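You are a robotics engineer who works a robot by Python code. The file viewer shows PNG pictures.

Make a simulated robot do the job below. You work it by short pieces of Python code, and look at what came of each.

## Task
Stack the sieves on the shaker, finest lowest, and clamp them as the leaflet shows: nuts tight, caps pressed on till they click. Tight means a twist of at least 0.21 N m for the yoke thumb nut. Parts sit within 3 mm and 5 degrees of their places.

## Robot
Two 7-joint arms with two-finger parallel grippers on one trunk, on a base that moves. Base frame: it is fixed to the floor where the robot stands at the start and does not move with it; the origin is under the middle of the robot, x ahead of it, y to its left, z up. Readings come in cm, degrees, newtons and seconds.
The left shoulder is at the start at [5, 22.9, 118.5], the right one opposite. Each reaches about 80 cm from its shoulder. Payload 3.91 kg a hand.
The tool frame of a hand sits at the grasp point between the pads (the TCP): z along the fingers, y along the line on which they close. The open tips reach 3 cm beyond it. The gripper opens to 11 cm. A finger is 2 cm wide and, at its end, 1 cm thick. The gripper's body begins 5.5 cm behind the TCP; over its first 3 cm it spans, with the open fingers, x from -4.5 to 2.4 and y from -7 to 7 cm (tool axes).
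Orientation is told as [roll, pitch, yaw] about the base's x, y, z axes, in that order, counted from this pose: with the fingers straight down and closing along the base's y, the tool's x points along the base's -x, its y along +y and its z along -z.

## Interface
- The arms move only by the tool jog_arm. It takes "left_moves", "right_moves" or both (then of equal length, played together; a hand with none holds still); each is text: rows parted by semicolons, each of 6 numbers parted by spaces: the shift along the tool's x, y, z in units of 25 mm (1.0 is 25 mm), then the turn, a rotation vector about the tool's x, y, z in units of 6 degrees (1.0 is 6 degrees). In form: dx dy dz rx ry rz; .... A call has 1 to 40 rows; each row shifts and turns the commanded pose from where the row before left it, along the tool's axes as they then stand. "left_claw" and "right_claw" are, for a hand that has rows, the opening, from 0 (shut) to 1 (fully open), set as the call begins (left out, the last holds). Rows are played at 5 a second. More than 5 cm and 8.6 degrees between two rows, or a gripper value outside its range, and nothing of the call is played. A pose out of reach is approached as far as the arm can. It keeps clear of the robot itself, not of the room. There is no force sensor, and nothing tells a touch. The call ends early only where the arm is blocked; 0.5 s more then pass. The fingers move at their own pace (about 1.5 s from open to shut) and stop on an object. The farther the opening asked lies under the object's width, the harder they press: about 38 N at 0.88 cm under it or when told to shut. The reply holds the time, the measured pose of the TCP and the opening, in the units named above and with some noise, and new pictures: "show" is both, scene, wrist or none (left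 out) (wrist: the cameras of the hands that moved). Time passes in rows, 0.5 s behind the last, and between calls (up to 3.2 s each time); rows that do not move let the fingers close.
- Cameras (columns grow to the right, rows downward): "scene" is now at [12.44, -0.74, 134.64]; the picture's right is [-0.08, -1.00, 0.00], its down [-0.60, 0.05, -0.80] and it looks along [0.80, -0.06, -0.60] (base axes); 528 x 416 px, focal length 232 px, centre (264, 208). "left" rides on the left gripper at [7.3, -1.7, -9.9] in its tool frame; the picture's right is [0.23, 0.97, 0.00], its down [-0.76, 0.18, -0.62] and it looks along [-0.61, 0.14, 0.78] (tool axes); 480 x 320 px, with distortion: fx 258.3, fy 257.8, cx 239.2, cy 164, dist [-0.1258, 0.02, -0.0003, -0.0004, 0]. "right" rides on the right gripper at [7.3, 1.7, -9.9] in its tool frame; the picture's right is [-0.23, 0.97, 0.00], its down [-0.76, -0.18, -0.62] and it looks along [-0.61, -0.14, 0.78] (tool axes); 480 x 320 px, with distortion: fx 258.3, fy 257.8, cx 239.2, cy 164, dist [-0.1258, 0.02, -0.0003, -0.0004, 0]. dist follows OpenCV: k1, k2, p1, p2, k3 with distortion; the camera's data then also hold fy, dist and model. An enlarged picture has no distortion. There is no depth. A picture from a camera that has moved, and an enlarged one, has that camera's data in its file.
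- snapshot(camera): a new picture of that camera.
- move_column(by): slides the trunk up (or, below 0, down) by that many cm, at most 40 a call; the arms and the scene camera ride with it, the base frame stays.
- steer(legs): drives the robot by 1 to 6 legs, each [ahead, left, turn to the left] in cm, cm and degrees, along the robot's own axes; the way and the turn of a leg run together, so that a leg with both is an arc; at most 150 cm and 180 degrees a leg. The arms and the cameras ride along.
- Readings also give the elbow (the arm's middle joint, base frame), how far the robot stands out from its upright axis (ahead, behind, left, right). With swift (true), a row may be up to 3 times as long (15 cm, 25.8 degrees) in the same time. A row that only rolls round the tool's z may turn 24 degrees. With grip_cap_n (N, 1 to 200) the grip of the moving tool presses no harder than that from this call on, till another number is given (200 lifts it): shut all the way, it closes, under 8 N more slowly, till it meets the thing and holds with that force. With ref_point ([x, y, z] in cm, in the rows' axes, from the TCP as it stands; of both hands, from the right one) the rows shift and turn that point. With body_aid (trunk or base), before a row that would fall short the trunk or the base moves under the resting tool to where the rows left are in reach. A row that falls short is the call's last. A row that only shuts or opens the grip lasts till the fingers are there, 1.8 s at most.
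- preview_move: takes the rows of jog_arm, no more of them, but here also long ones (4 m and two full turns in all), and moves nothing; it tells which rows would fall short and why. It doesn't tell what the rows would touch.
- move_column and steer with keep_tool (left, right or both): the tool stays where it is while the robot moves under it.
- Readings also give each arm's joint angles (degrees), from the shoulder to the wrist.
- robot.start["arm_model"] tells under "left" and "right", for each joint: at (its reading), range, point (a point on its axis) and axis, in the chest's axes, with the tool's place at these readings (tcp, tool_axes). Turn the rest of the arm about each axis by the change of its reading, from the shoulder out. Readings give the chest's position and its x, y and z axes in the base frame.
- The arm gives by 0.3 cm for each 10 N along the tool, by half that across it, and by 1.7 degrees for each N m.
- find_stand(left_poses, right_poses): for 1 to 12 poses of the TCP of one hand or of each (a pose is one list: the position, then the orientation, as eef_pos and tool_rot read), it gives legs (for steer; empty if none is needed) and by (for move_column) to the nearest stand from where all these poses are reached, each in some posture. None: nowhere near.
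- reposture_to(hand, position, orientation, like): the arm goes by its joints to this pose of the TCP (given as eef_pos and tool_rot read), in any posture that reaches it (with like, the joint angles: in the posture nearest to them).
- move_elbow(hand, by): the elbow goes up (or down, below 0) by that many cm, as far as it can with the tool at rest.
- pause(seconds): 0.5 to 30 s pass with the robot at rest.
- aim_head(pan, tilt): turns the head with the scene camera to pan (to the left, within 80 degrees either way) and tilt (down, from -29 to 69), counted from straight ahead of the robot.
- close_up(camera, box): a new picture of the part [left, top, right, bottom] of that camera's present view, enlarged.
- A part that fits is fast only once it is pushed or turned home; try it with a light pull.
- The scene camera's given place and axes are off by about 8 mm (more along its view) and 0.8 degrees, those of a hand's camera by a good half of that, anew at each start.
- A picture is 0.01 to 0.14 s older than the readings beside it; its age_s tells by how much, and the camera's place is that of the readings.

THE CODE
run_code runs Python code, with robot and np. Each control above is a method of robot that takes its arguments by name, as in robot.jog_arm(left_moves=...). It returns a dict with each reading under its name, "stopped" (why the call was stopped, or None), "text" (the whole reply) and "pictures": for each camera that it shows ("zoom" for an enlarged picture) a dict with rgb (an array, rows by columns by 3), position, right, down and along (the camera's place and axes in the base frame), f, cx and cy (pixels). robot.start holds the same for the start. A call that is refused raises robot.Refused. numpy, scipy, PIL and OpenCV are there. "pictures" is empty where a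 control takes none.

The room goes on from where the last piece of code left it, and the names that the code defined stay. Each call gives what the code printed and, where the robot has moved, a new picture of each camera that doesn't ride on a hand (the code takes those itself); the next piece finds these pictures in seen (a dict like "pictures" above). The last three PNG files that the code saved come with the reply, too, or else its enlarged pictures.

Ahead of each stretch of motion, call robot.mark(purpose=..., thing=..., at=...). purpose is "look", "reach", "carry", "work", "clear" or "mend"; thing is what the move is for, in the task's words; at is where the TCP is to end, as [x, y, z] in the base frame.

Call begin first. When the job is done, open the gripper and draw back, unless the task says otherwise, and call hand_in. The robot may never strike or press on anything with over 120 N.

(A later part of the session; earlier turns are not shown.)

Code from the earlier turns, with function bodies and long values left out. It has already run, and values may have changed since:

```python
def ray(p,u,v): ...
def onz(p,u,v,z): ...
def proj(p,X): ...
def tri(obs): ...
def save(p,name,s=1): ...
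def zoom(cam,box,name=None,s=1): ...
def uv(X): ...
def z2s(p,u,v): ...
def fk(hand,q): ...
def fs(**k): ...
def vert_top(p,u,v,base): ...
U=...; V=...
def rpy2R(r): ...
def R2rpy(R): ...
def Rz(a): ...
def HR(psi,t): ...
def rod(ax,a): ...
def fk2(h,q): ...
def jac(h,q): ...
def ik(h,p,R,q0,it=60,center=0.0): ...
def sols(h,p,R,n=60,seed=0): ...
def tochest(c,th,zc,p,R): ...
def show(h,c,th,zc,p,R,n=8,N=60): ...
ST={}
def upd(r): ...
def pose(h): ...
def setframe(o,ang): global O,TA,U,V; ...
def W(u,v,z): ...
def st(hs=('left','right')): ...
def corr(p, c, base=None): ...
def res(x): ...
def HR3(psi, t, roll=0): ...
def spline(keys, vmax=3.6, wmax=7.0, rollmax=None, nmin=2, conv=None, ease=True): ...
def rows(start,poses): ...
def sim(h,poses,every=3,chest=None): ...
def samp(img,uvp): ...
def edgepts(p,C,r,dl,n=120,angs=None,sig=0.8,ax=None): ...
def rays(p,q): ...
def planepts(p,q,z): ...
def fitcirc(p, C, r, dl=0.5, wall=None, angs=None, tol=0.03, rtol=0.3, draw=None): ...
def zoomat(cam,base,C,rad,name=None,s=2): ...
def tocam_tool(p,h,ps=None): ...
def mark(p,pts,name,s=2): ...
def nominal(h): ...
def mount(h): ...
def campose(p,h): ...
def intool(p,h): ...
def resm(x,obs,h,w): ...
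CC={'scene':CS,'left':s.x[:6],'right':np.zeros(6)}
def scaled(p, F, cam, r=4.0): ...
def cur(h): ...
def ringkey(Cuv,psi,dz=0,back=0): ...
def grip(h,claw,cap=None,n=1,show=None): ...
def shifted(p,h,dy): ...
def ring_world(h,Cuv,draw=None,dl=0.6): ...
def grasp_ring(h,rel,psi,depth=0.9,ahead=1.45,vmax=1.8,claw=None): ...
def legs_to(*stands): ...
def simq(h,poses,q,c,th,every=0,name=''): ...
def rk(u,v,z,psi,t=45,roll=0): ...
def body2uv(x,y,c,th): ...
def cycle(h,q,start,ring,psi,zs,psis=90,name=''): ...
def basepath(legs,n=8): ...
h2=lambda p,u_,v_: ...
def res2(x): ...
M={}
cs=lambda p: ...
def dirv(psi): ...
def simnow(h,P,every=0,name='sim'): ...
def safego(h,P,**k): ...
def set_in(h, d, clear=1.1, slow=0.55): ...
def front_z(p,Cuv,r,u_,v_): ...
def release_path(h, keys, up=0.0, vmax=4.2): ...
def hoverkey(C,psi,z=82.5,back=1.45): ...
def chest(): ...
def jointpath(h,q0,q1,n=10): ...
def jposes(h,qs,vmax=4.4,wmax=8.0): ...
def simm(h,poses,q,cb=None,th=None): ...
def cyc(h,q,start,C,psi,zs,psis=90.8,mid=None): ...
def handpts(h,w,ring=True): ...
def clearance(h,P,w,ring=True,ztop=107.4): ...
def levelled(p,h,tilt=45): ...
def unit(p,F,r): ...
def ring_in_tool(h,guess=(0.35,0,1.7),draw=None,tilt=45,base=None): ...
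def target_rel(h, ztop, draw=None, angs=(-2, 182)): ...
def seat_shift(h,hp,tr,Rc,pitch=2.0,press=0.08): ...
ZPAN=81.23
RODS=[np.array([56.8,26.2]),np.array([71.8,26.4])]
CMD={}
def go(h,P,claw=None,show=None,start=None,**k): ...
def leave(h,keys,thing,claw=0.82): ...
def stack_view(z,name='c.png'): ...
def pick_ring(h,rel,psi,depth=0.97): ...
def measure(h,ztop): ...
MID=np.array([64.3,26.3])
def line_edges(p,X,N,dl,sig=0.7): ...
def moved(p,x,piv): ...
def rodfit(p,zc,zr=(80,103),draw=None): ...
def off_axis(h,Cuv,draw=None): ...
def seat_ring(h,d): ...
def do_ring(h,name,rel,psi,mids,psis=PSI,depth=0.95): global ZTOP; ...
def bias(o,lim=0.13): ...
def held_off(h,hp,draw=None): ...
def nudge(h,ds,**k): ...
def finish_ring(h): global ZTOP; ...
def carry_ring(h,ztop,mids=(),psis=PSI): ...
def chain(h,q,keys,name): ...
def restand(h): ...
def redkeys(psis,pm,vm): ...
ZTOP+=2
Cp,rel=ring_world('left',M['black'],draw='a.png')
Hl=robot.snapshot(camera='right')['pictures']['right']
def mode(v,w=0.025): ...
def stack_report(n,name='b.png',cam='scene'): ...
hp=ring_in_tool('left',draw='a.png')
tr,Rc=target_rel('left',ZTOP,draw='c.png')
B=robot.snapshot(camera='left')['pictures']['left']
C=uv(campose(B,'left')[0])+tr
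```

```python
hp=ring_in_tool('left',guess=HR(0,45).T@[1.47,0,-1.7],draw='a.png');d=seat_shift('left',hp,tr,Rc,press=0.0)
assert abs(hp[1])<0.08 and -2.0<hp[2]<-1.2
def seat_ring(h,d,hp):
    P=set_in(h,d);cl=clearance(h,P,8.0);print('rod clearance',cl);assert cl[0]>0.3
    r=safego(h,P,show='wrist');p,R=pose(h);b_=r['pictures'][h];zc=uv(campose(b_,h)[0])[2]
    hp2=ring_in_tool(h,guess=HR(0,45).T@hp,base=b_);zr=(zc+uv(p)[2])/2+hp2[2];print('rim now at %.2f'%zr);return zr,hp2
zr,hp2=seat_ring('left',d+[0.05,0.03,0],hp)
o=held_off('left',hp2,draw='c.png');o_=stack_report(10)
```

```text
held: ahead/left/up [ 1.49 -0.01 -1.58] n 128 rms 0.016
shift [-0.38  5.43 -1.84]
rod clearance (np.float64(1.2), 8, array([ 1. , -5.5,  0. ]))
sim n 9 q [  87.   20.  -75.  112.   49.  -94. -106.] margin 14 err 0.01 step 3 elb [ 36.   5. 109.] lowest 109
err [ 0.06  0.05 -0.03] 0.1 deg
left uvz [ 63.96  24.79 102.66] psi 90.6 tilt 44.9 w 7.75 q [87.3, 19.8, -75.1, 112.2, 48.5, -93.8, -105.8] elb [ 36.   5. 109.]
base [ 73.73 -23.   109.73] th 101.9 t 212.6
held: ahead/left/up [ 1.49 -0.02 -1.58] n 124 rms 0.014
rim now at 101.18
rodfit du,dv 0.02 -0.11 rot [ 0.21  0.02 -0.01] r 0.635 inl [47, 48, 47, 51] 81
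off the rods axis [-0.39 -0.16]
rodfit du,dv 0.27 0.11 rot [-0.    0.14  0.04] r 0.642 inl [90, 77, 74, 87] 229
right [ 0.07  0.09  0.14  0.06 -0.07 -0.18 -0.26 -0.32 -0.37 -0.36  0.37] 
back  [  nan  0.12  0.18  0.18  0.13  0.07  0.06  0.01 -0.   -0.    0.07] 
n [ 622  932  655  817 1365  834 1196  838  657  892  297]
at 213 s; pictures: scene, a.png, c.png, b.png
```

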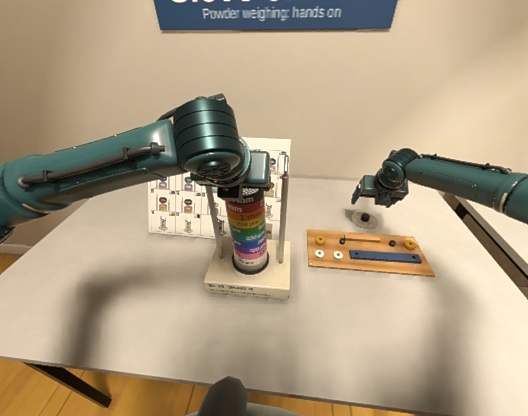

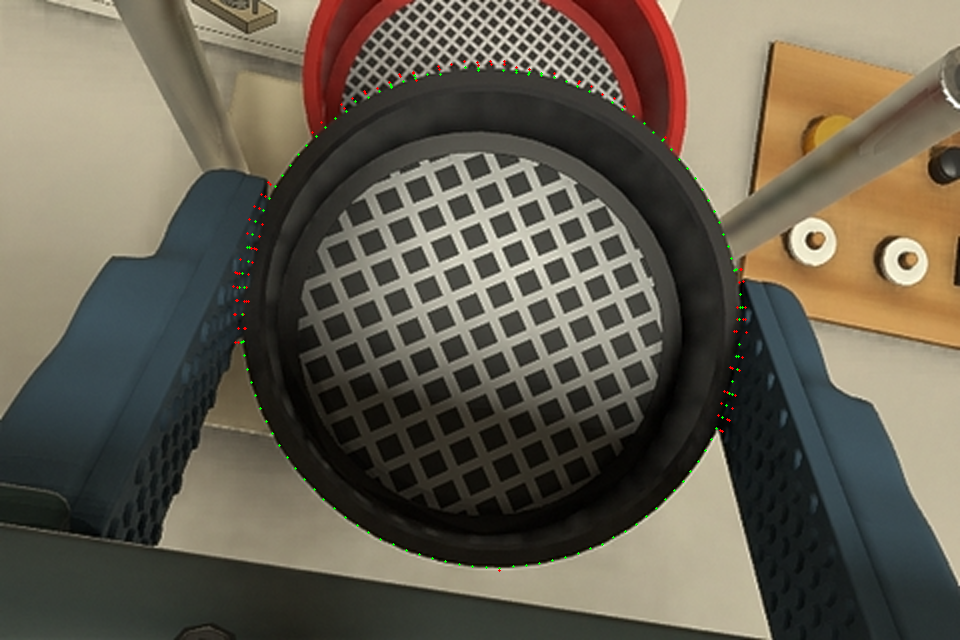

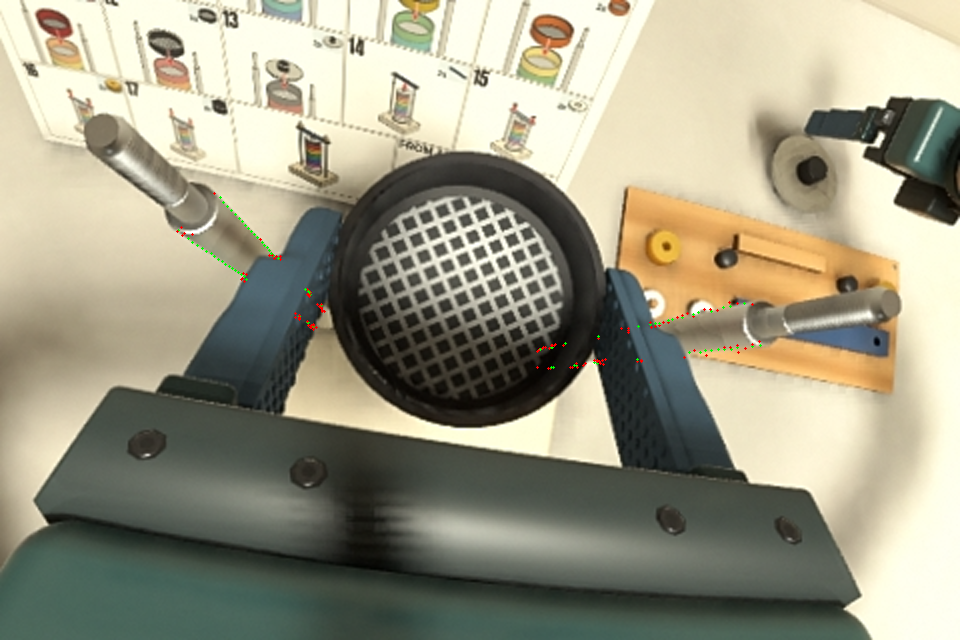

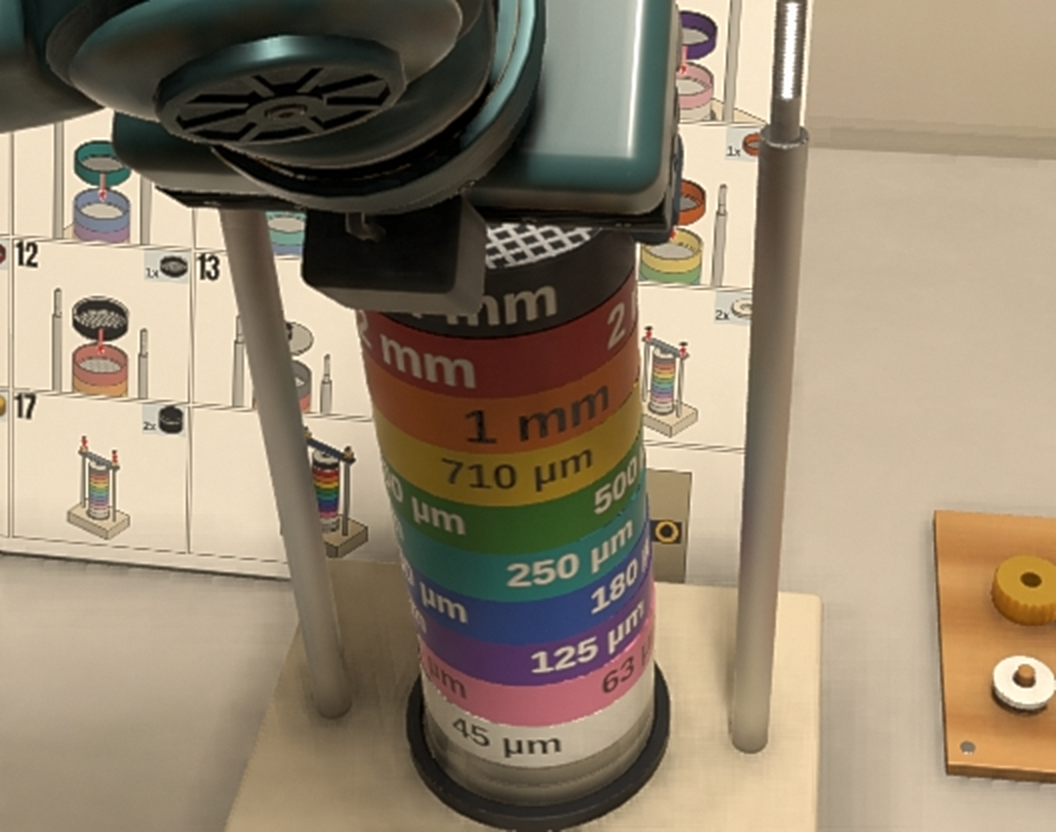

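```python
robot.mark(purpose='work',thing='sieve stack: square it up on the axis with the black sieve',at=list(W(64.4,25,102.7)))
nudge('left',[(0.1,0.05,0),(0.22,0.1,0),(0.34,0.15,0),(0.44,0.19,0)])
hp=ring_in_tool('left',guess=HR(0,45).T@hp2);o=held_off('left',hp);o_=stack_report(10)
```

```text
err [ 0.05  0.06 -0.04] 0.2 deg
left uvz [ 64.4   24.99 102.65] psi 90.5 tilt 44.8 w 7.75 q [87.5, 19.0, -75.3, 111.4, 48.5, -93.8, -105.8] elb [ 36.   5. 109.]
base [ 73.73 -23.01 109.72] th 101.9 t 213.7
held: ahead/left/up [ 1.49 -0.01 -1.58] n 130 rms 0.014
rodfit du,dv 0.03 -0.13 rot [ 0.06 -0.1   0.01] r 0.633 inl [44, 40, 46, 72] 80
off the rods axis [ 0.05 -0.06]
rodfit du,dv 0.26 0.11 rot [-0.01  0.14  0.04] r 0.642 inl [90, 82, 72, 78] 239
right [ 0.08  0.09  0.14  0.06 -0.03 -0.22 -0.24 -0.07 -0.14 -0.05  0.28] 
back  [ nan 0.11 0.17 0.17 0.11 0.07 0.06 0.03 0.02 0.02 0.07] 
n [ 577  820  566  839 1344  845 1050 1041 1518  873  470]
at 214 s; pictures: scene, b.png
```

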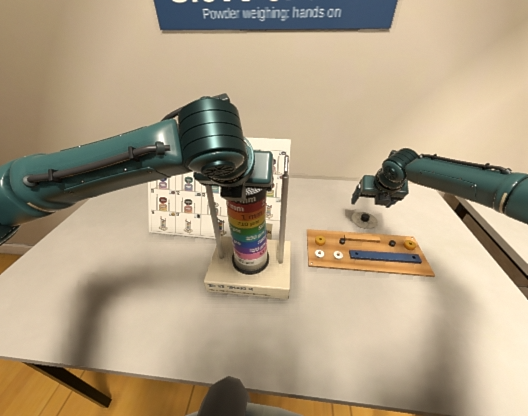

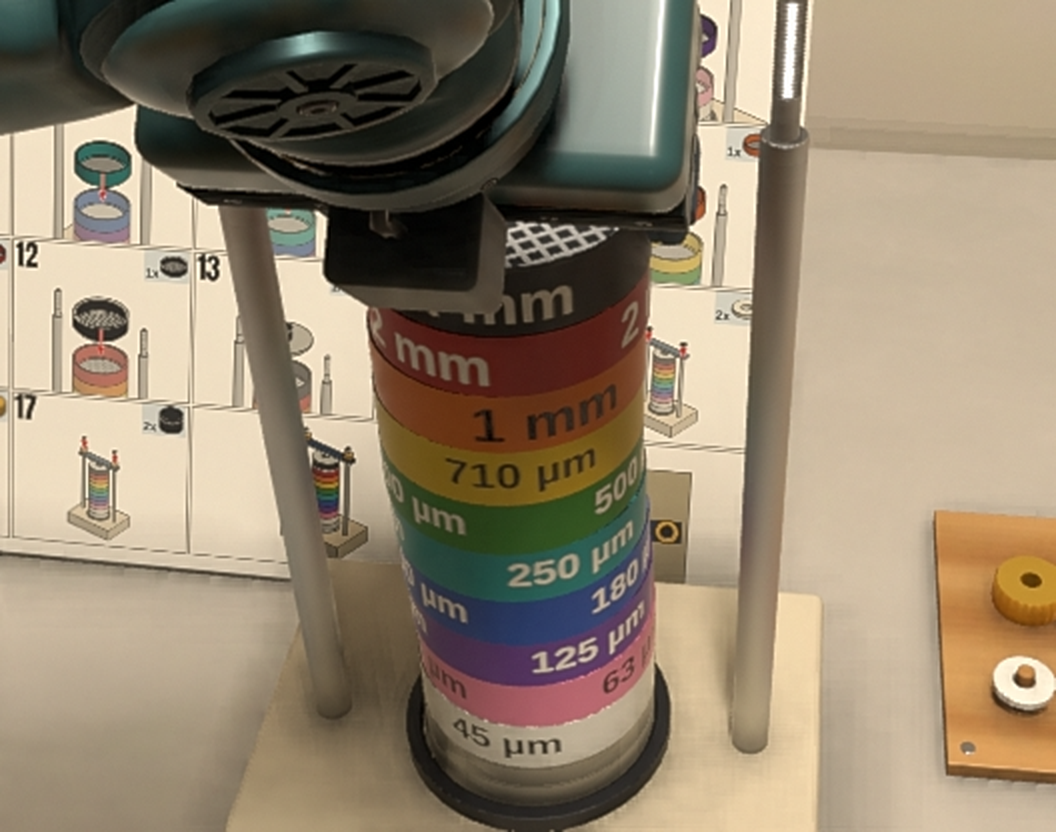

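```python
nudge('left',[(0.1,0.03,0),(0.2,0.06,0),(0.3,0.09,0),(0.32,0.1,0),(0.2,0.08,0),(0.08,0.06,0),(0.0,0.05,0)])
hp=ring_in_tool('left',guess=HR(0,45).T@hp2);o=held_off('left',hp);o_=stack_report(10)
```

```text
err [ 0.08 -0.01 -0.01] 0.2 deg
left uvz [ 64.43  24.97 102.68] psi 90.6 tilt 45.1 w 7.75 q [87.4, 19.0, -75.2, 111.4, 48.5, -93.8, -105.7] elb [ 36.   5. 109.]
base [ 73.74 -23.04 109.73] th 101.9 t 215.4
held: ahead/left/up [ 1.49 -0.01 -1.58] n 128 rms 0.014
rodfit du,dv 0.15 0.05 rot [-0.1  -0.    0.03] r 0.638 inl [41, 43, 50, 67] 91
off the rods axis [ 0.13 -0.04]
rodfit du,dv 0.28 0.12 rot [0.02 0.14 0.03] r 0.642 inl [87, 77, 72, 80] 226
right [ 0.08  0.1   0.13  0.06 -0.04 -0.13 -0.08 -0.01  0.05  0.13  0.33] 
back  [ nan 0.12 0.18 0.18 0.12 0.07 0.12 0.12 0.12 0.14 0.16] 
n [ 624  946  602  909 1510  885 1230 2250  955 1135  457]
at 215 s; pictures: scene, b.png
```

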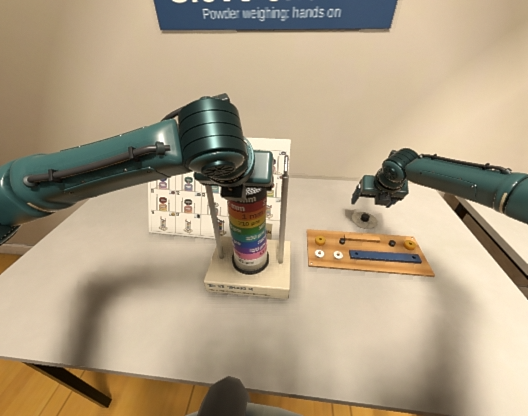

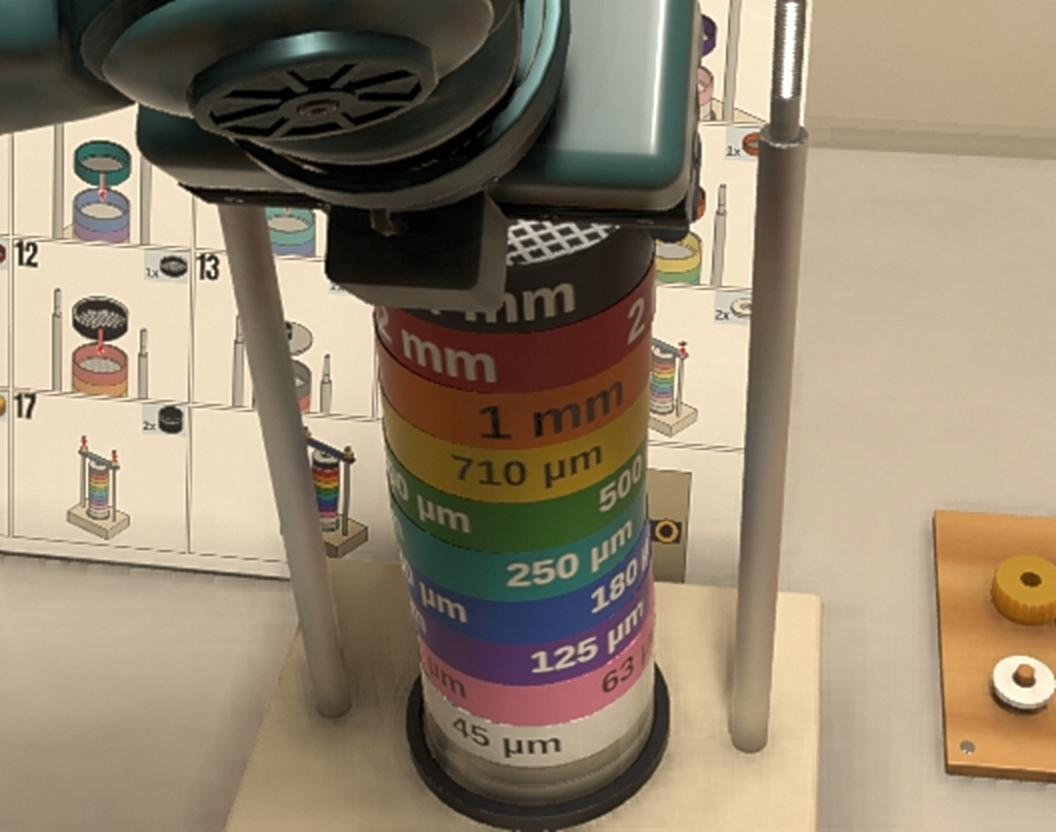

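```python
ZTOP+=2
def key_of(p,R):
    z=R[:,2];x=R[:,0];t=np.degrees(np.arccos(np.clip(-z[2],-1,1)));psi=np.degrees(np.arctan2(z[1],z[0]))-TA if t>5 else np.degrees(np.arctan2(x[1],x[0]))-TA
    Q=HR3(psi,t).T@R;return list(uv(p))+[psi,t,np.degrees(np.arctan2(Q[1,0],Q[0,0]))]
p,R=CMD['left'];k=key_of(p,R);dv=dirv(k[3]);D3=U*dv[0]+V*dv[1]
P=[(p,R),(p,R),(p+[0,0,0.3],R),(p+[0,0,1.0]-0.2*D3,R),(p+[0,0,1.9]-0.8*D3,R)]
k1=list(np.array(k[:3])-0.8*dv+[0,0,1.9])+k[3:]
P+=spline([k1,rk(63.5,19.5,106,86,50),rk(55,16,105,64,70),rk(44,16.7,103.2,37,90)],vmax=4)
print(clearance('left',P,9.6,ring=False));q=simnow('left',P,every=2)
print(robot.preview_move(left_moves=rows(CMD['left'],P))['text'])
```

```text
(np.float64(0.7), 0, array([1. , 6.3, 0. ]))
   0 [ 64.3  25.  102.7] [  87.   19.  -75.  111.   48.  -94. -106.] e0.00 elb [ 36.   5. 109.]
   2 [ 64.3  25.  103. ] [  88.   19.  -75.  111.   49.  -94. -106.] e0.00 elb [ 36.   5. 109.]
   4 [ 64.4  24.2 104.6] [  89.   19.  -73.  112.   51.  -96. -106.] e0.02 elb [ 36.   5. 110.]
   6 [ 63.8  20.5 105.8] [  90.   23.  -72.  122.   51.  -98. -104.] e0.00 elb [ 34.   4. 110.]
   8 [ 61.   17.4 105.8] [  86.   36.  -71.  136.   44.  -87. -108.] e0.00 elb [ 29.  -0. 108.]
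   10 [ 56.9  16.1 105.3] [  78.   55.  -68.  143.   39.  -64. -118.] e0.00 elb [ 23.  -9. 106.]
   12 [ 52.8  16.  104.7] [  70.   72.  -68.  141.   41.  -32. -131.] e0.01 elb [ 20. -18. 107.]
   14 [ 48.6  16.2 104. ] [ 131.   77. -142.  131.   59.    7. -151.] e0.01 elb [ 20. -22. 114.]
   16 [ 44.7  16.6 103.3] [ 126.   78. -142.  118.   29.   31. -125.] e0.01 elb [ 19. -22. 113.]
sim n 18 q [ 125.   77. -142.  116.   29.   35. -125.] margin 1 err 0.02 step 69 elb [ 19. -22. 113.] lowest 106
every row is in reach
at 215 s; pictures: scene
```

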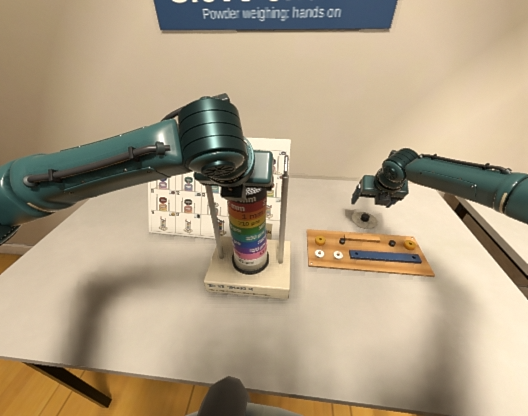

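```python
def campic(h,p,R):
    t,B=mount(h);Bw=R@B;return dict(position=p+R@t,right=Bw[:,0],down=Bw[:,1],along=Bw[:,2],f=258.3,fy=257.8,cx=239.2,cy=164.,dist=[-0.1258,0.02,0,0,0])
TIPS=np.array([W(*RODS[0],107.3),W(*RODS[1],107.3)])
cands=[]
for u_,v_,z_ in((42,18,112),(40,17,113),(42,16,115),(38,20,112),(36,16,113)):
  for psi in(45,55,65):
    for t in(70,78):
        cp=campic('left',W(u_,v_,z_),HR3(psi,t));pq=proj(cp,np.vstack([TIPS+[0,0,2],TIPS-[0,0,4]]))
        if pq[:,1].min()<8 or pq[:,0].max()>465: continue
        PP=P[:5]+spline([k1,rk(63.5,19.5,106,88,48),rk(53,18,z_-7,(90+psi)/2+4,(45+t)/2),rk(u_,v_,z_-8,psi,t)],vmax=4)
        q,mm,em,dq,low=simm('left',PP,ST['left_joint angles']);print((u_,v_,z_,psi,t),pq.round(0).tolist(),q.round(0),'m %.0f step %.0f'%(mm,dq))
```

```text
(42, 18, 112, 45, 70) [[294.0, 41.0], [364.0, 17.0], [274.0, 87.0], [342.0, 54.0]] [ 142.   77. -147.  128.   84.   -8. -172.] m 0 step 82
(42, 18, 112, 45, 78) [[286.0, 63.0], [351.0, 44.0], [268.0, 108.0], [331.0, 80.0]] [ 123.   81. -131.  128.   78.   -1. -172.] m 0 step 61
(42, 18, 112, 55, 70) [[321.0, 55.0], [400.0, 40.0], [297.0, 98.0], [373.0, 75.0]] [ 135.   81. -137.  128.   81.  -14. -168.] m 4 step 71
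(42, 18, 112, 55, 78) [[312.0, 75.0], [385.0, 63.0], [291.0, 119.0], [362.0, 98.0]] [ 134.   82. -142.  128.   76.   -2. -167.] m 5 step 71
(42, 18, 112, 65, 70) [[348.0, 71.0], [434.0, 67.0], [319.0, 113.0], [402.0, 100.0]] [  71.   84.  -68.  130.   69.  -25. -158.] m 5 step 16
(42, 18, 112, 65, 78) [[338.0, 89.0], [420.0, 87.0], [313.0, 132.0], [392.0, 120.0]] [  68.   86.  -72.  131.   49.  -13. -141.] m 3 step 18
(40, 17, 113, 45, 70) [[295.0, 40.0], [361.0, 18.0], [277.0, 82.0], [340.0, 53.0]] [ 144.   82. -144.  130.   85.  -15. -172.] m 0 step 81
(40, 17, 113, 45, 78) [[287.0, 63.0], [348.0, 45.0], [271.0, 105.0], [330.0, 79.0]] [ 140.   83. -147.  129.   79.   -2. -172.] m 0 step 79
(40, 17, 113, 55, 70) [[324.0, 54.0], [397.0, 41.0], [301.0, 95.0], [372.0, 74.0]] [ 145.   85. -144.  129.   86.  -18. -172.] m 0 step 81
(40, 17, 113, 55, 78) [[315.0, 75.0], [383.0, 64.0], [295.0, 116.0], [361.0, 97.0]] [ 143.   87. -147.  129.   79.   -6. -170.] m 0 step 80
(40, 17, 113, 65, 70) [[351.0, 71.0], [432.0, 68.0], [324.0, 110.0], [402.0, 99.0]] [  70.   88.  -66.  130.   81.  -24. -169.] m 3 step 17
(40, 17, 113, 65, 78) [[342.0, 91.0], [418.0, 88.0], [318.0, 130.0], [391.0, 120.0]] [  67.   90.  -69.  130.   70.  -11. -161.] m 3 step 19
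(42, 16, 115, 45, 70) [[270.0, 54.0], [342.0, 28.0], [256.0, 94.0], [323.0, 62.0]] [ 146.   83. -141.  132.   89.  -19. -172.] m 0 step 52
(42, 16, 115, 45, 78) [[264.0, 77.0], [330.0, 55.0], [250.0, 117.0], [313.0, 88.0]] [ 144.   85. -144.  132.   84.   -7. -172.] m 0 step 83
(42, 16, 115, 55, 70) [[297.0, 66.0], [375.0, 49.0], [279.0, 104.0], [352.0, 81.0]] [ 153.   85. -147.  132.   90.  -21. -172.] m 0 step 89
(42, 16, 115, 55, 78) [[290.0, 87.0], [363.0, 73.0], [273.0, 126.0], [343.0, 105.0]] [ 145.   87. -144.  133.   77.  -10. -165.] m 3 step 82
(42, 16, 115, 65, 70) [[323.0, 80.0], [408.0, 74.0], [300.0, 117.0], [381.0, 104.0]] [  70.   88.  -61.  133.   77.  -29. -161.] m 6 step 17
(42, 16, 115, 65, 78) [[315.0, 100.0], [396.0, 95.0], [295.0, 138.0], [372.0, 126.0]] [  67.   90.  -64.  135.   63.  -16. -150.] m 3 step 18
(38, 20, 112, 45, 70) [[332.0, 44.0], [389.0, 22.0], [308.0, 87.0], [365.0, 56.0]] [ 141.   76. -147.  123.   83.   -6. -172.] m 0 step 51
(38, 20, 112, 45, 78) [[322.0, 66.0], [374.0, 48.0], [301.0, 108.0], [353.0, 81.0]] [ 130.   78. -138.  108.   -1.   30.  -91.] m 0 step 81
(38, 20, 112, 55, 70) [[360.0, 62.0], [425.0, 48.0], [332.0, 103.0], [397.0, 80.0]] [ 142.   79. -146.  123.   86.  -10. -172.] m 0 step 57
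(38, 20, 112, 55, 78) [[350.0, 82.0], [410.0, 70.0], [325.0, 123.0], [385.0, 102.0]] [ 126.   83. -133.  123.   80.   -2. -172.] m 0 step 41
(38, 20, 112, 65, 70) [[388.0, 84.0], [461.0, 78.0], [354.0, 122.0], [427.0, 109.0]] [ 144.   80. -146.  123.   84.  -13. -168.] m 1 step 78
(38, 20, 112, 65, 78) [[377.0, 101.0], [446.0, 96.0], [348.0, 140.0], [417.0, 128.0]] [  99.   86. -103.  123.   80.   -8. -172.] m 0 step 30
(36, 16, 113, 45, 70) [[311.0, 28.0], [369.0, 10.0], [292.0, 68.0], [348.0, 44.0]] [ 145.   89. -143.  129.   83.  -21. -172.] m 0 step 81
(36, 16, 113, 45, 78) [[301.0, 53.0], [354.0, 39.0], [285.0, 93.0], [337.0, 71.0]] [ 142.   90. -146.  129.   78.   -7. -172.] m 0 step 82
(36, 16, 113, 55, 70) [[342.0, 44.0], [406.0, 34.0], [319.0, 83.0], [382.0, 66.0]] [  -7.  123.  -10.  127.   76.   15. -154.] m 0 step 154
(36, 16, 113, 55, 78) [[332.0, 67.0], [391.0, 59.0], [311.0, 106.0], [370.0, 90.0]] [  -9.  125.  -17.  119.   62.   36. -141.] m 5 step 76
(36, 16, 113, 65, 70) [[372.0, 64.0], [443.0, 62.0], [345.0, 101.0], [414.0, 92.0]] [  -3.  128.  -17.  126.   73.   20. -145.] m 3 step 65
(36, 16, 113, 65, 78) [[361.0, 84.0], [427.0, 83.0], [337.0, 122.0], [402.0, 113.0]] [   2.  116.  -19.  126.   75.   18. -155.] m 3 step 62
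at 215 s; pictures: none, as the robot has not moved
```

```python
u_,v_,z_,psi,t=44,19,113.5,67,64
cp=campic('left',W(u_,v_,z_),HR3(psi,t));print(proj(cp,np.vstack([TIPS+[0,0,2],TIPS-[0,0,4]])).round(0),uv(cp['position']))
PP=P[:5]+spline([k1,rk(63.3,19.8,106,88,47),rk(54,18.5,106,78,54),rk(u_,v_,z_-8,psi,t)],vmax=3.5)
print(clearance('left',PP,9.6,ring=False));q,mm,em,dq,low=simm('left',PP,ST['left_joint angles']);print(q,mm,dq);assert dq<20 and mm>2
robot.mark(purpose='clear',thing='black 4 mm sieve',at=list(W(u_,v_,z_-8)))
r=safego('left',PP,claw=0.875,start=CMD['left'])
o_=stack_report(10)
Zl=corr(zoomat('right',corr(Hl,CC['right']),W(98,50,74.5),5,'a.png'),CC['right'])
Sl=cs(zoom('scene',[335,190,400,241],'c.png',2))
```

```text
[[340.  82.]
 [438.  75.]
 [311. 119.]
 [403. 105.]] [ 40.22  14.42 124.41]
(np.float64(0.7), 0, array([1. , 6.3, 0. ]))
[  71.68   76.32  -61.    130.06   68.59  -41.35 -152.12] 8.938056533204502 13.189400764567985
sim n 14 q [  72.   76.  -61.  130.   69.  -41. -152.] margin 9 err 0.02 step 13 elb [ 19. -20. 108.] lowest 107
err [-0.17  0.17 -0.09] 0.2 deg
left uvz [ 43.83  19.17 105.41] psi 66.8 tilt 64.1 w 9.63 q [71.7, 76.3, -61.5, 129.8, 68.5, -40.7, -152.3] elb [ 19. -20. 108.]
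base [ 73.73 -23.   109.73] th 101.9 t 218.9
rodfit du,dv 0.27 0.12 rot [0.09 0.14 0.07] r 0.641 inl [85, 79, 72, 83] 257
right [ 0.08  0.11  0.15  0.05 -0.03 -0.14 -0.07  0.    0.06  0.15  0.08] 
back  [ nan 0.13 0.19 0.19 0.13 0.07 0.13 0.1  0.11 0.14 0.18] 
n [ 850 1066  728 1197 1334  998  931 2081  950 1174  975]
at 219 s; pictures: scene, b.png, a.png, c.png
```

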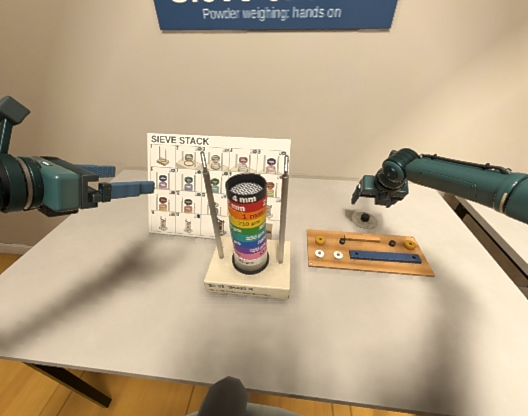

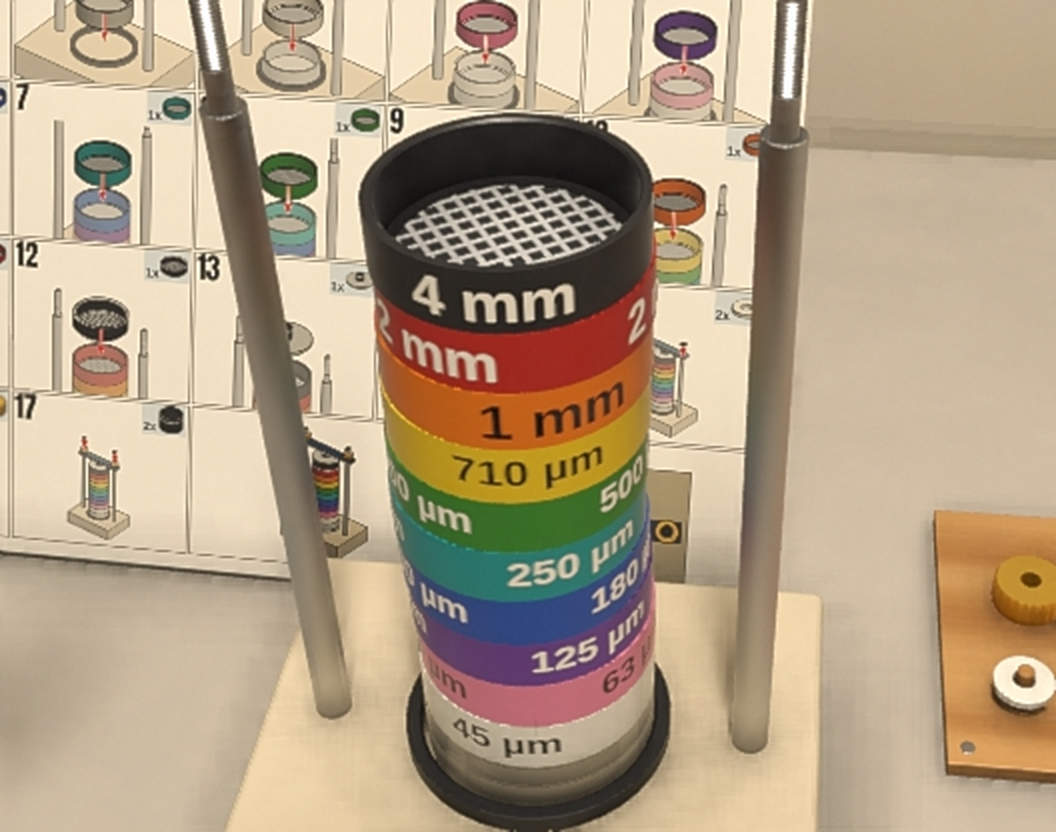

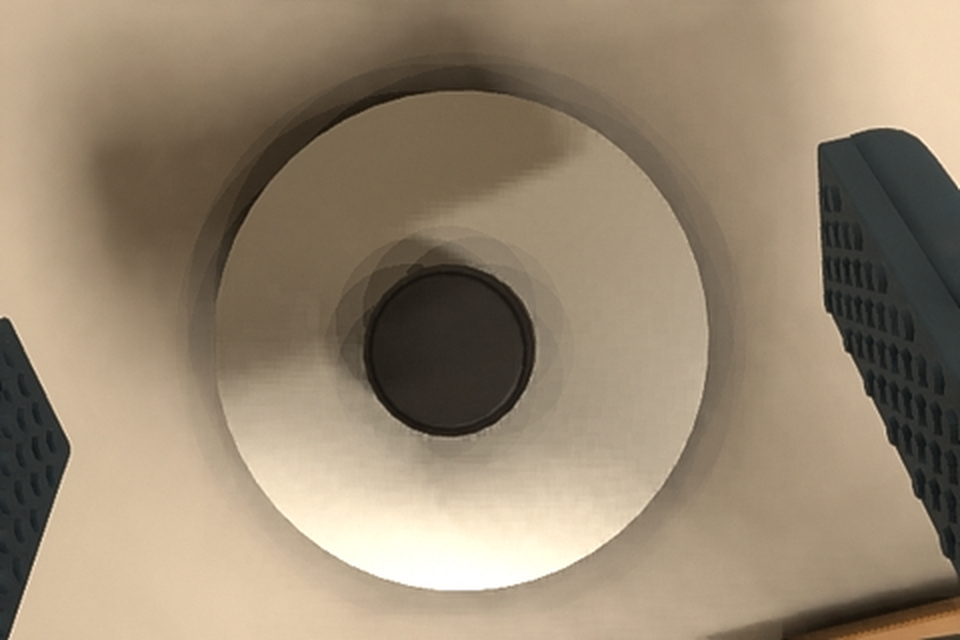

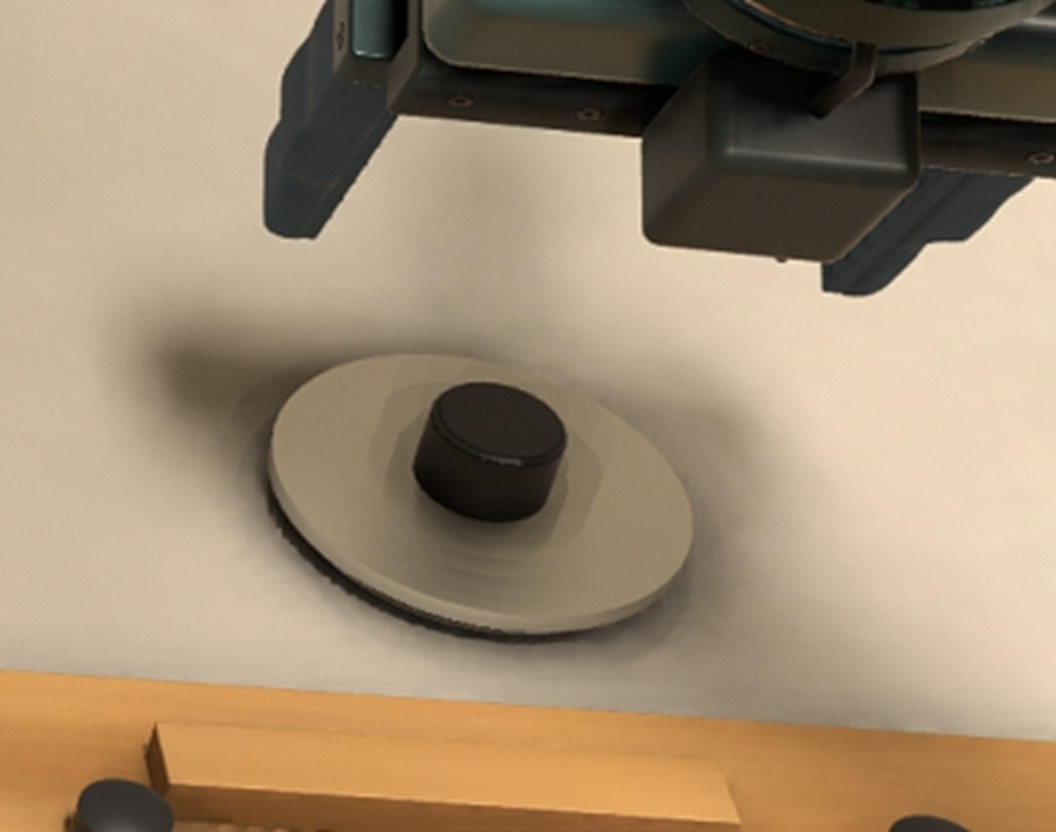

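```python
C0=onz(*h2(Zl,463,340),74.4)
Fd=fitcirc(Zl,C0,4.0,0.3,rtol=.25,draw='a.png');Cd=unit(Zl,Fd,4.0);print('disc',uv(Fd[0]),Fd[1],uv(Cd),Fd[2]['n'])
Fk=fitcirc(Zl,Cd+[0,0,1.7],1.28,0.15,rtol=.15,tol=.015);print('knob',uv(Fk[0]),Fk[1])
Fs=fitcirc(Sl,Cd,4.0,0.6,rtol=.25,draw='b.png');print('scene disc',uv(Fs[0]),Fs[1],uv(unit(Sl,Fs,4.0)))
Cs=uv(Fs[0]);print('knob height',front_z(Sl,Cs,1.28,497/2,466/2)-front_z(Sl,Cs,1.28,487/2,520/2),'disc thickness',front_z(Sl,Cs,4,470/2,618/2)-front_z(Sl,Cs,4,468/2,629/2))
P_,R=campose(Hl,'right');print(uv(P_),uv(campose(robot.snapshot(camera='right')['pictures']['right'],'right')[0]),cur('right'))
```

```text
disc [97.72 49.88 74.4 ] 4.016836011048818 [97.73 49.88 74.49] 124
knob [97.77 49.87 76.19] 1.2769651931437702
scene disc [97.94 50.13 74.49] 4.0293626213196845 [97.75 49.68 74.86]
knob height 1.398420431375257 disc thickness 0.2855606484500015
[97.86 48.98 83.57] [97.88 48.97 83.56] [np.float64(97.99927895480297), np.float64(49.14071758062466), np.float64(83.61), np.float64(86.23999999999998), np.float64(30.200000000000017), np.float64(-3.693306615107151e-15)]
at 219 s; pictures: a.png, b.png
```

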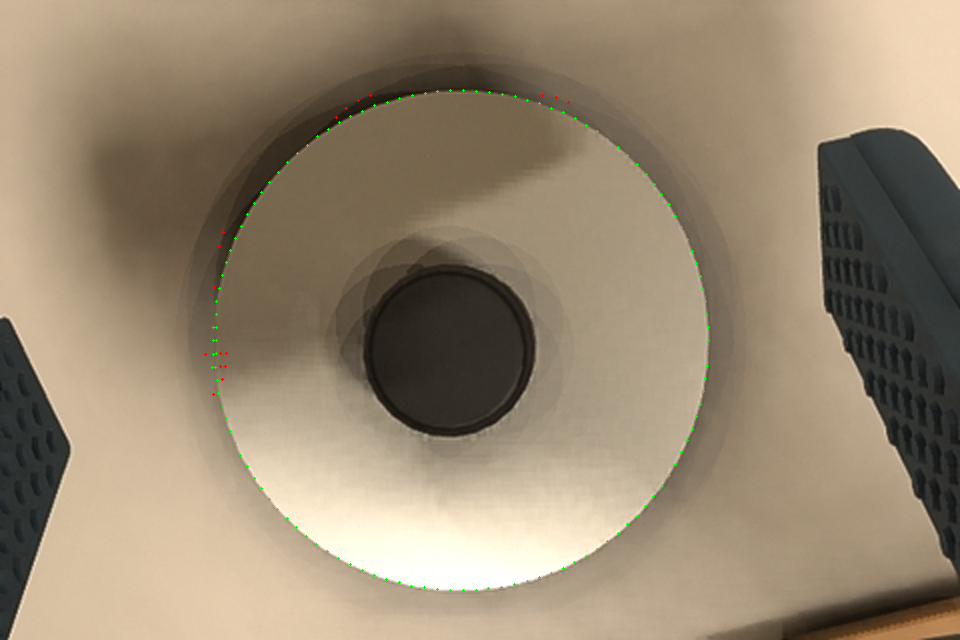

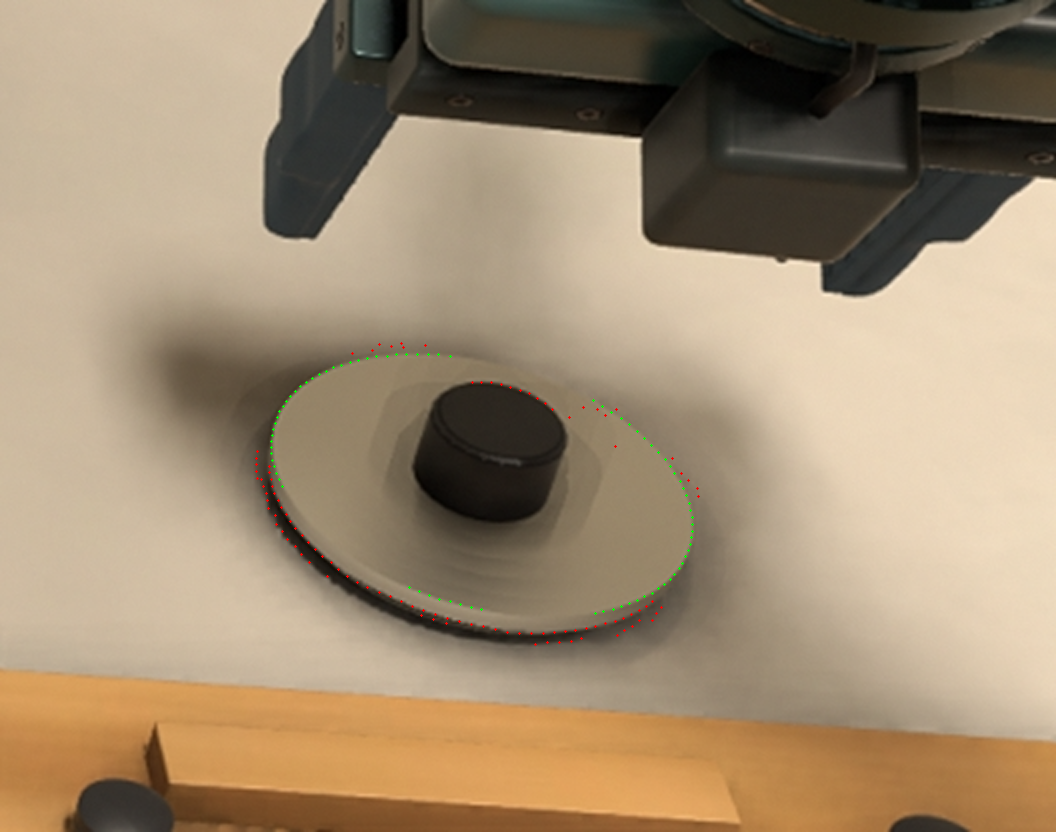

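```python
def disc_in_tool(h,guess,tilt,r=4.0,draw=None,dl=0.45,angs=None):
    base=robot.snapshot(camera=h)['pictures'][h];C=U*guess[0]+V*guess[1]+[0,0,guess[2]]
    Z=levelled(zoomat(h,levelled(base,h,tilt),C,r*1.25),h,tilt);F=fitcirc(Z,C,r,dl,rtol=.04*r,tol=.02,angs=angs)
    C=unit(Z,F,r);F=fitcirc(Z,C,r,0.12,draw=draw,rtol=.015*r,tol=.015,angs=angs);C=unit(Z,F,r)
    o=np.array([C@U,C@V,C[2]]);print('held: ahead/left/up',o,'n',F[2]['n'],'rms %.3f'%F[2]['rms']);return o
robot.mark(purpose='reach',thing='lid',at=list(W(97.8,49.3,77.8)))
k=cur('right');k2=[k[0]-0.19,k[1]+0.2,k[2]-5.78,86.2,30,0]
r=safego('right',spline([k,k2],vmax=1.4),claw=0.4)
hp=disc_in_tool('right',(0.7,0,-3.3),30,draw='a.png')
assert abs(hp[1])<0.5 and -3.55<hp[2]<-3.0
grip('right',0.1,n=2)
hp=disc_in_tool('right',(hp[0],0,hp[2]),30,draw='b.png')
```

```text
sim n 7 q [  77.   41.  -98.   57.   70.  -47. -137.] margin 35 err 0.02 step 1 elb [109.  14. 104.] lowest 104
err [-0.19 -0.05  0.33] 0.3 deg
right uvz [97.62 49.29 78.16] psi 86.1 tilt 30.3 w 4.41 q [77.0, 41.3, -97.2, 57.4, 68.7, -47.2, -136.5] elb [109.  14. 104.]
base [ 73.72 -23.06 109.74] th 101.9 t 220.6
held: ahead/left/up [ 0.74 -0.07 -3.47] n 92 rms 0.009
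width 2.47 t 221.5
held: ahead/left/up [ 0.73  0.05 -3.48] n 99 rms 0.009
at 222 s; pictures: scene, a.png, b.png
```

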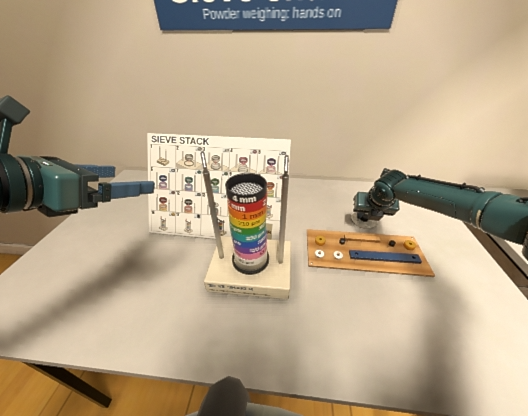

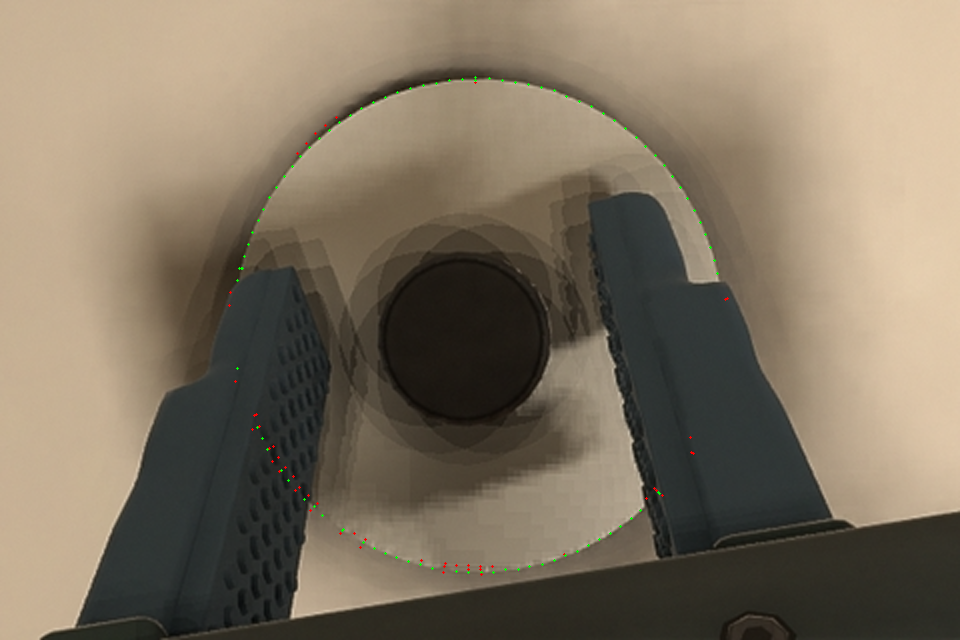

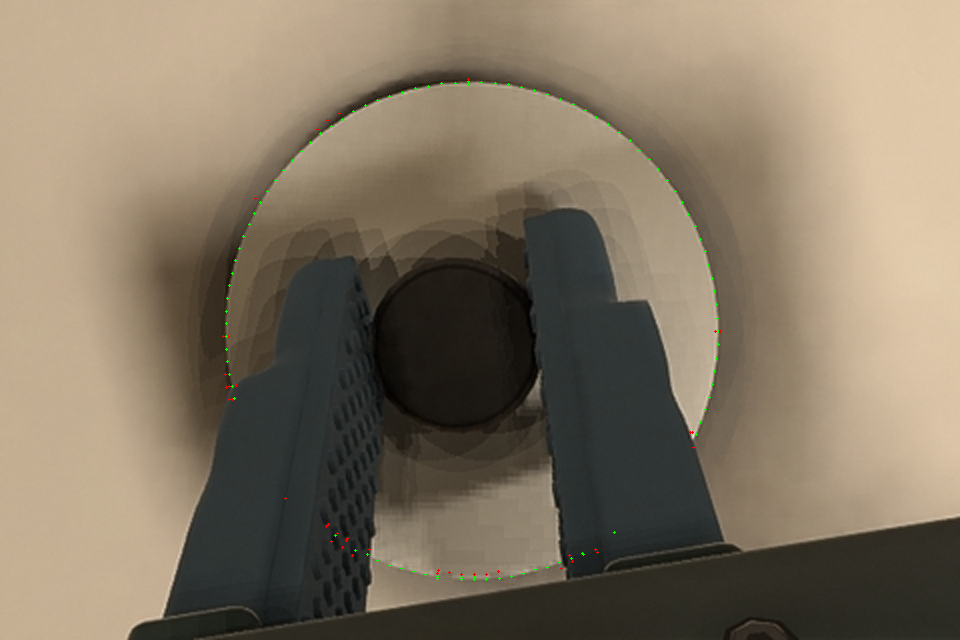

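```python
robot.mark(purpose='carry',thing='lid onto the top sieve',at=list(W(64.4,25.6,105.05)))
r=upd(robot.move_column(by=8));st()
hp=disc_in_tool('right',hp,30);assert abs(hp[2]+3.48)<0.3
keys=[cur('right'),rk(93,42,98,88,30),rk(82,31,111,93,30),rk(72,24.5,113.5,98,30),rk(66.2,22,110.5,100,30),rk(65.1,21.7,107.1,100,30)]
P=spline(keys,vmax=4)
def lidclear(P,hp,tilt):
    best=99
    for p,R in P:
        C=uv(p+R@HR3(0,tilt).T@(U*hp[0]+V*hp[1]+[0,0,hp[2]]))
        for r_ in RODS: best=min(best,np.hypot(max(0,np.linalg.norm(C[:2]-r_)-4.65),max(0,C[2]-0.8-107.4)))
    return best
print(lidclear(P,hp,30),clearance('right',P,2.5,ring=False));assert lidclear(P,hp,30)>1.2
r=safego('right',P)
hp=disc_in_tool('right',hp,30,draw='a.png')
save(robot.snapshot(camera='right')['pictures']['right'],'b.png',2);save(robot.snapshot(camera='left')['pictures']['left'],'c.png',2)
```

```text
left uvz [ 43.96  19.14 113.34] psi 66.8 tilt 64.0 w 9.63 q [72.0, 76.4, -62.0, 129.9, 68.3, -40.6, -152.1] elb [ 19. -20. 116.]
right uvz [97.75 49.37 85.74] psi 85.8 tilt 29.8 w 2.47 q [77.3, 40.8, -98.3, 56.5, 69.9, -46.9, -137.0] elb [109.  14. 112.]
base [ 73.66 -22.97 117.85] th 101.9 t 223.1
held: ahead/left/up [ 0.73  0.05 -3.49] n 92 rms 0.009
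1.2043109355637398 (np.float64(2.2), 12, array([-1. , -2.2,  3. ]))
sim n 17 q [103.  18. -93. 109.  72. -89. -87.] margin 23 err 0.00 step 9 elb [ 96.  17. 125.] lowest 113
err [-0.05  0.    0.18] 0.2 deg
right uvz [ 65.05  21.7  107.28] psi 100.0 tilt 30.1 w 2.47 q [102.5, 17.6, -92.1, 108.7, 71.8, -89.3, -87.1] elb [ 96.  17. 124.]
base [ 73.75 -22.94 117.97] th 101.9 t 227.0
held: ahead/left/up [ 0.74  0.05 -3.49] n 95 rms 0.010
at 227 s; pictures: scene, a.png, b.png, c.png
```

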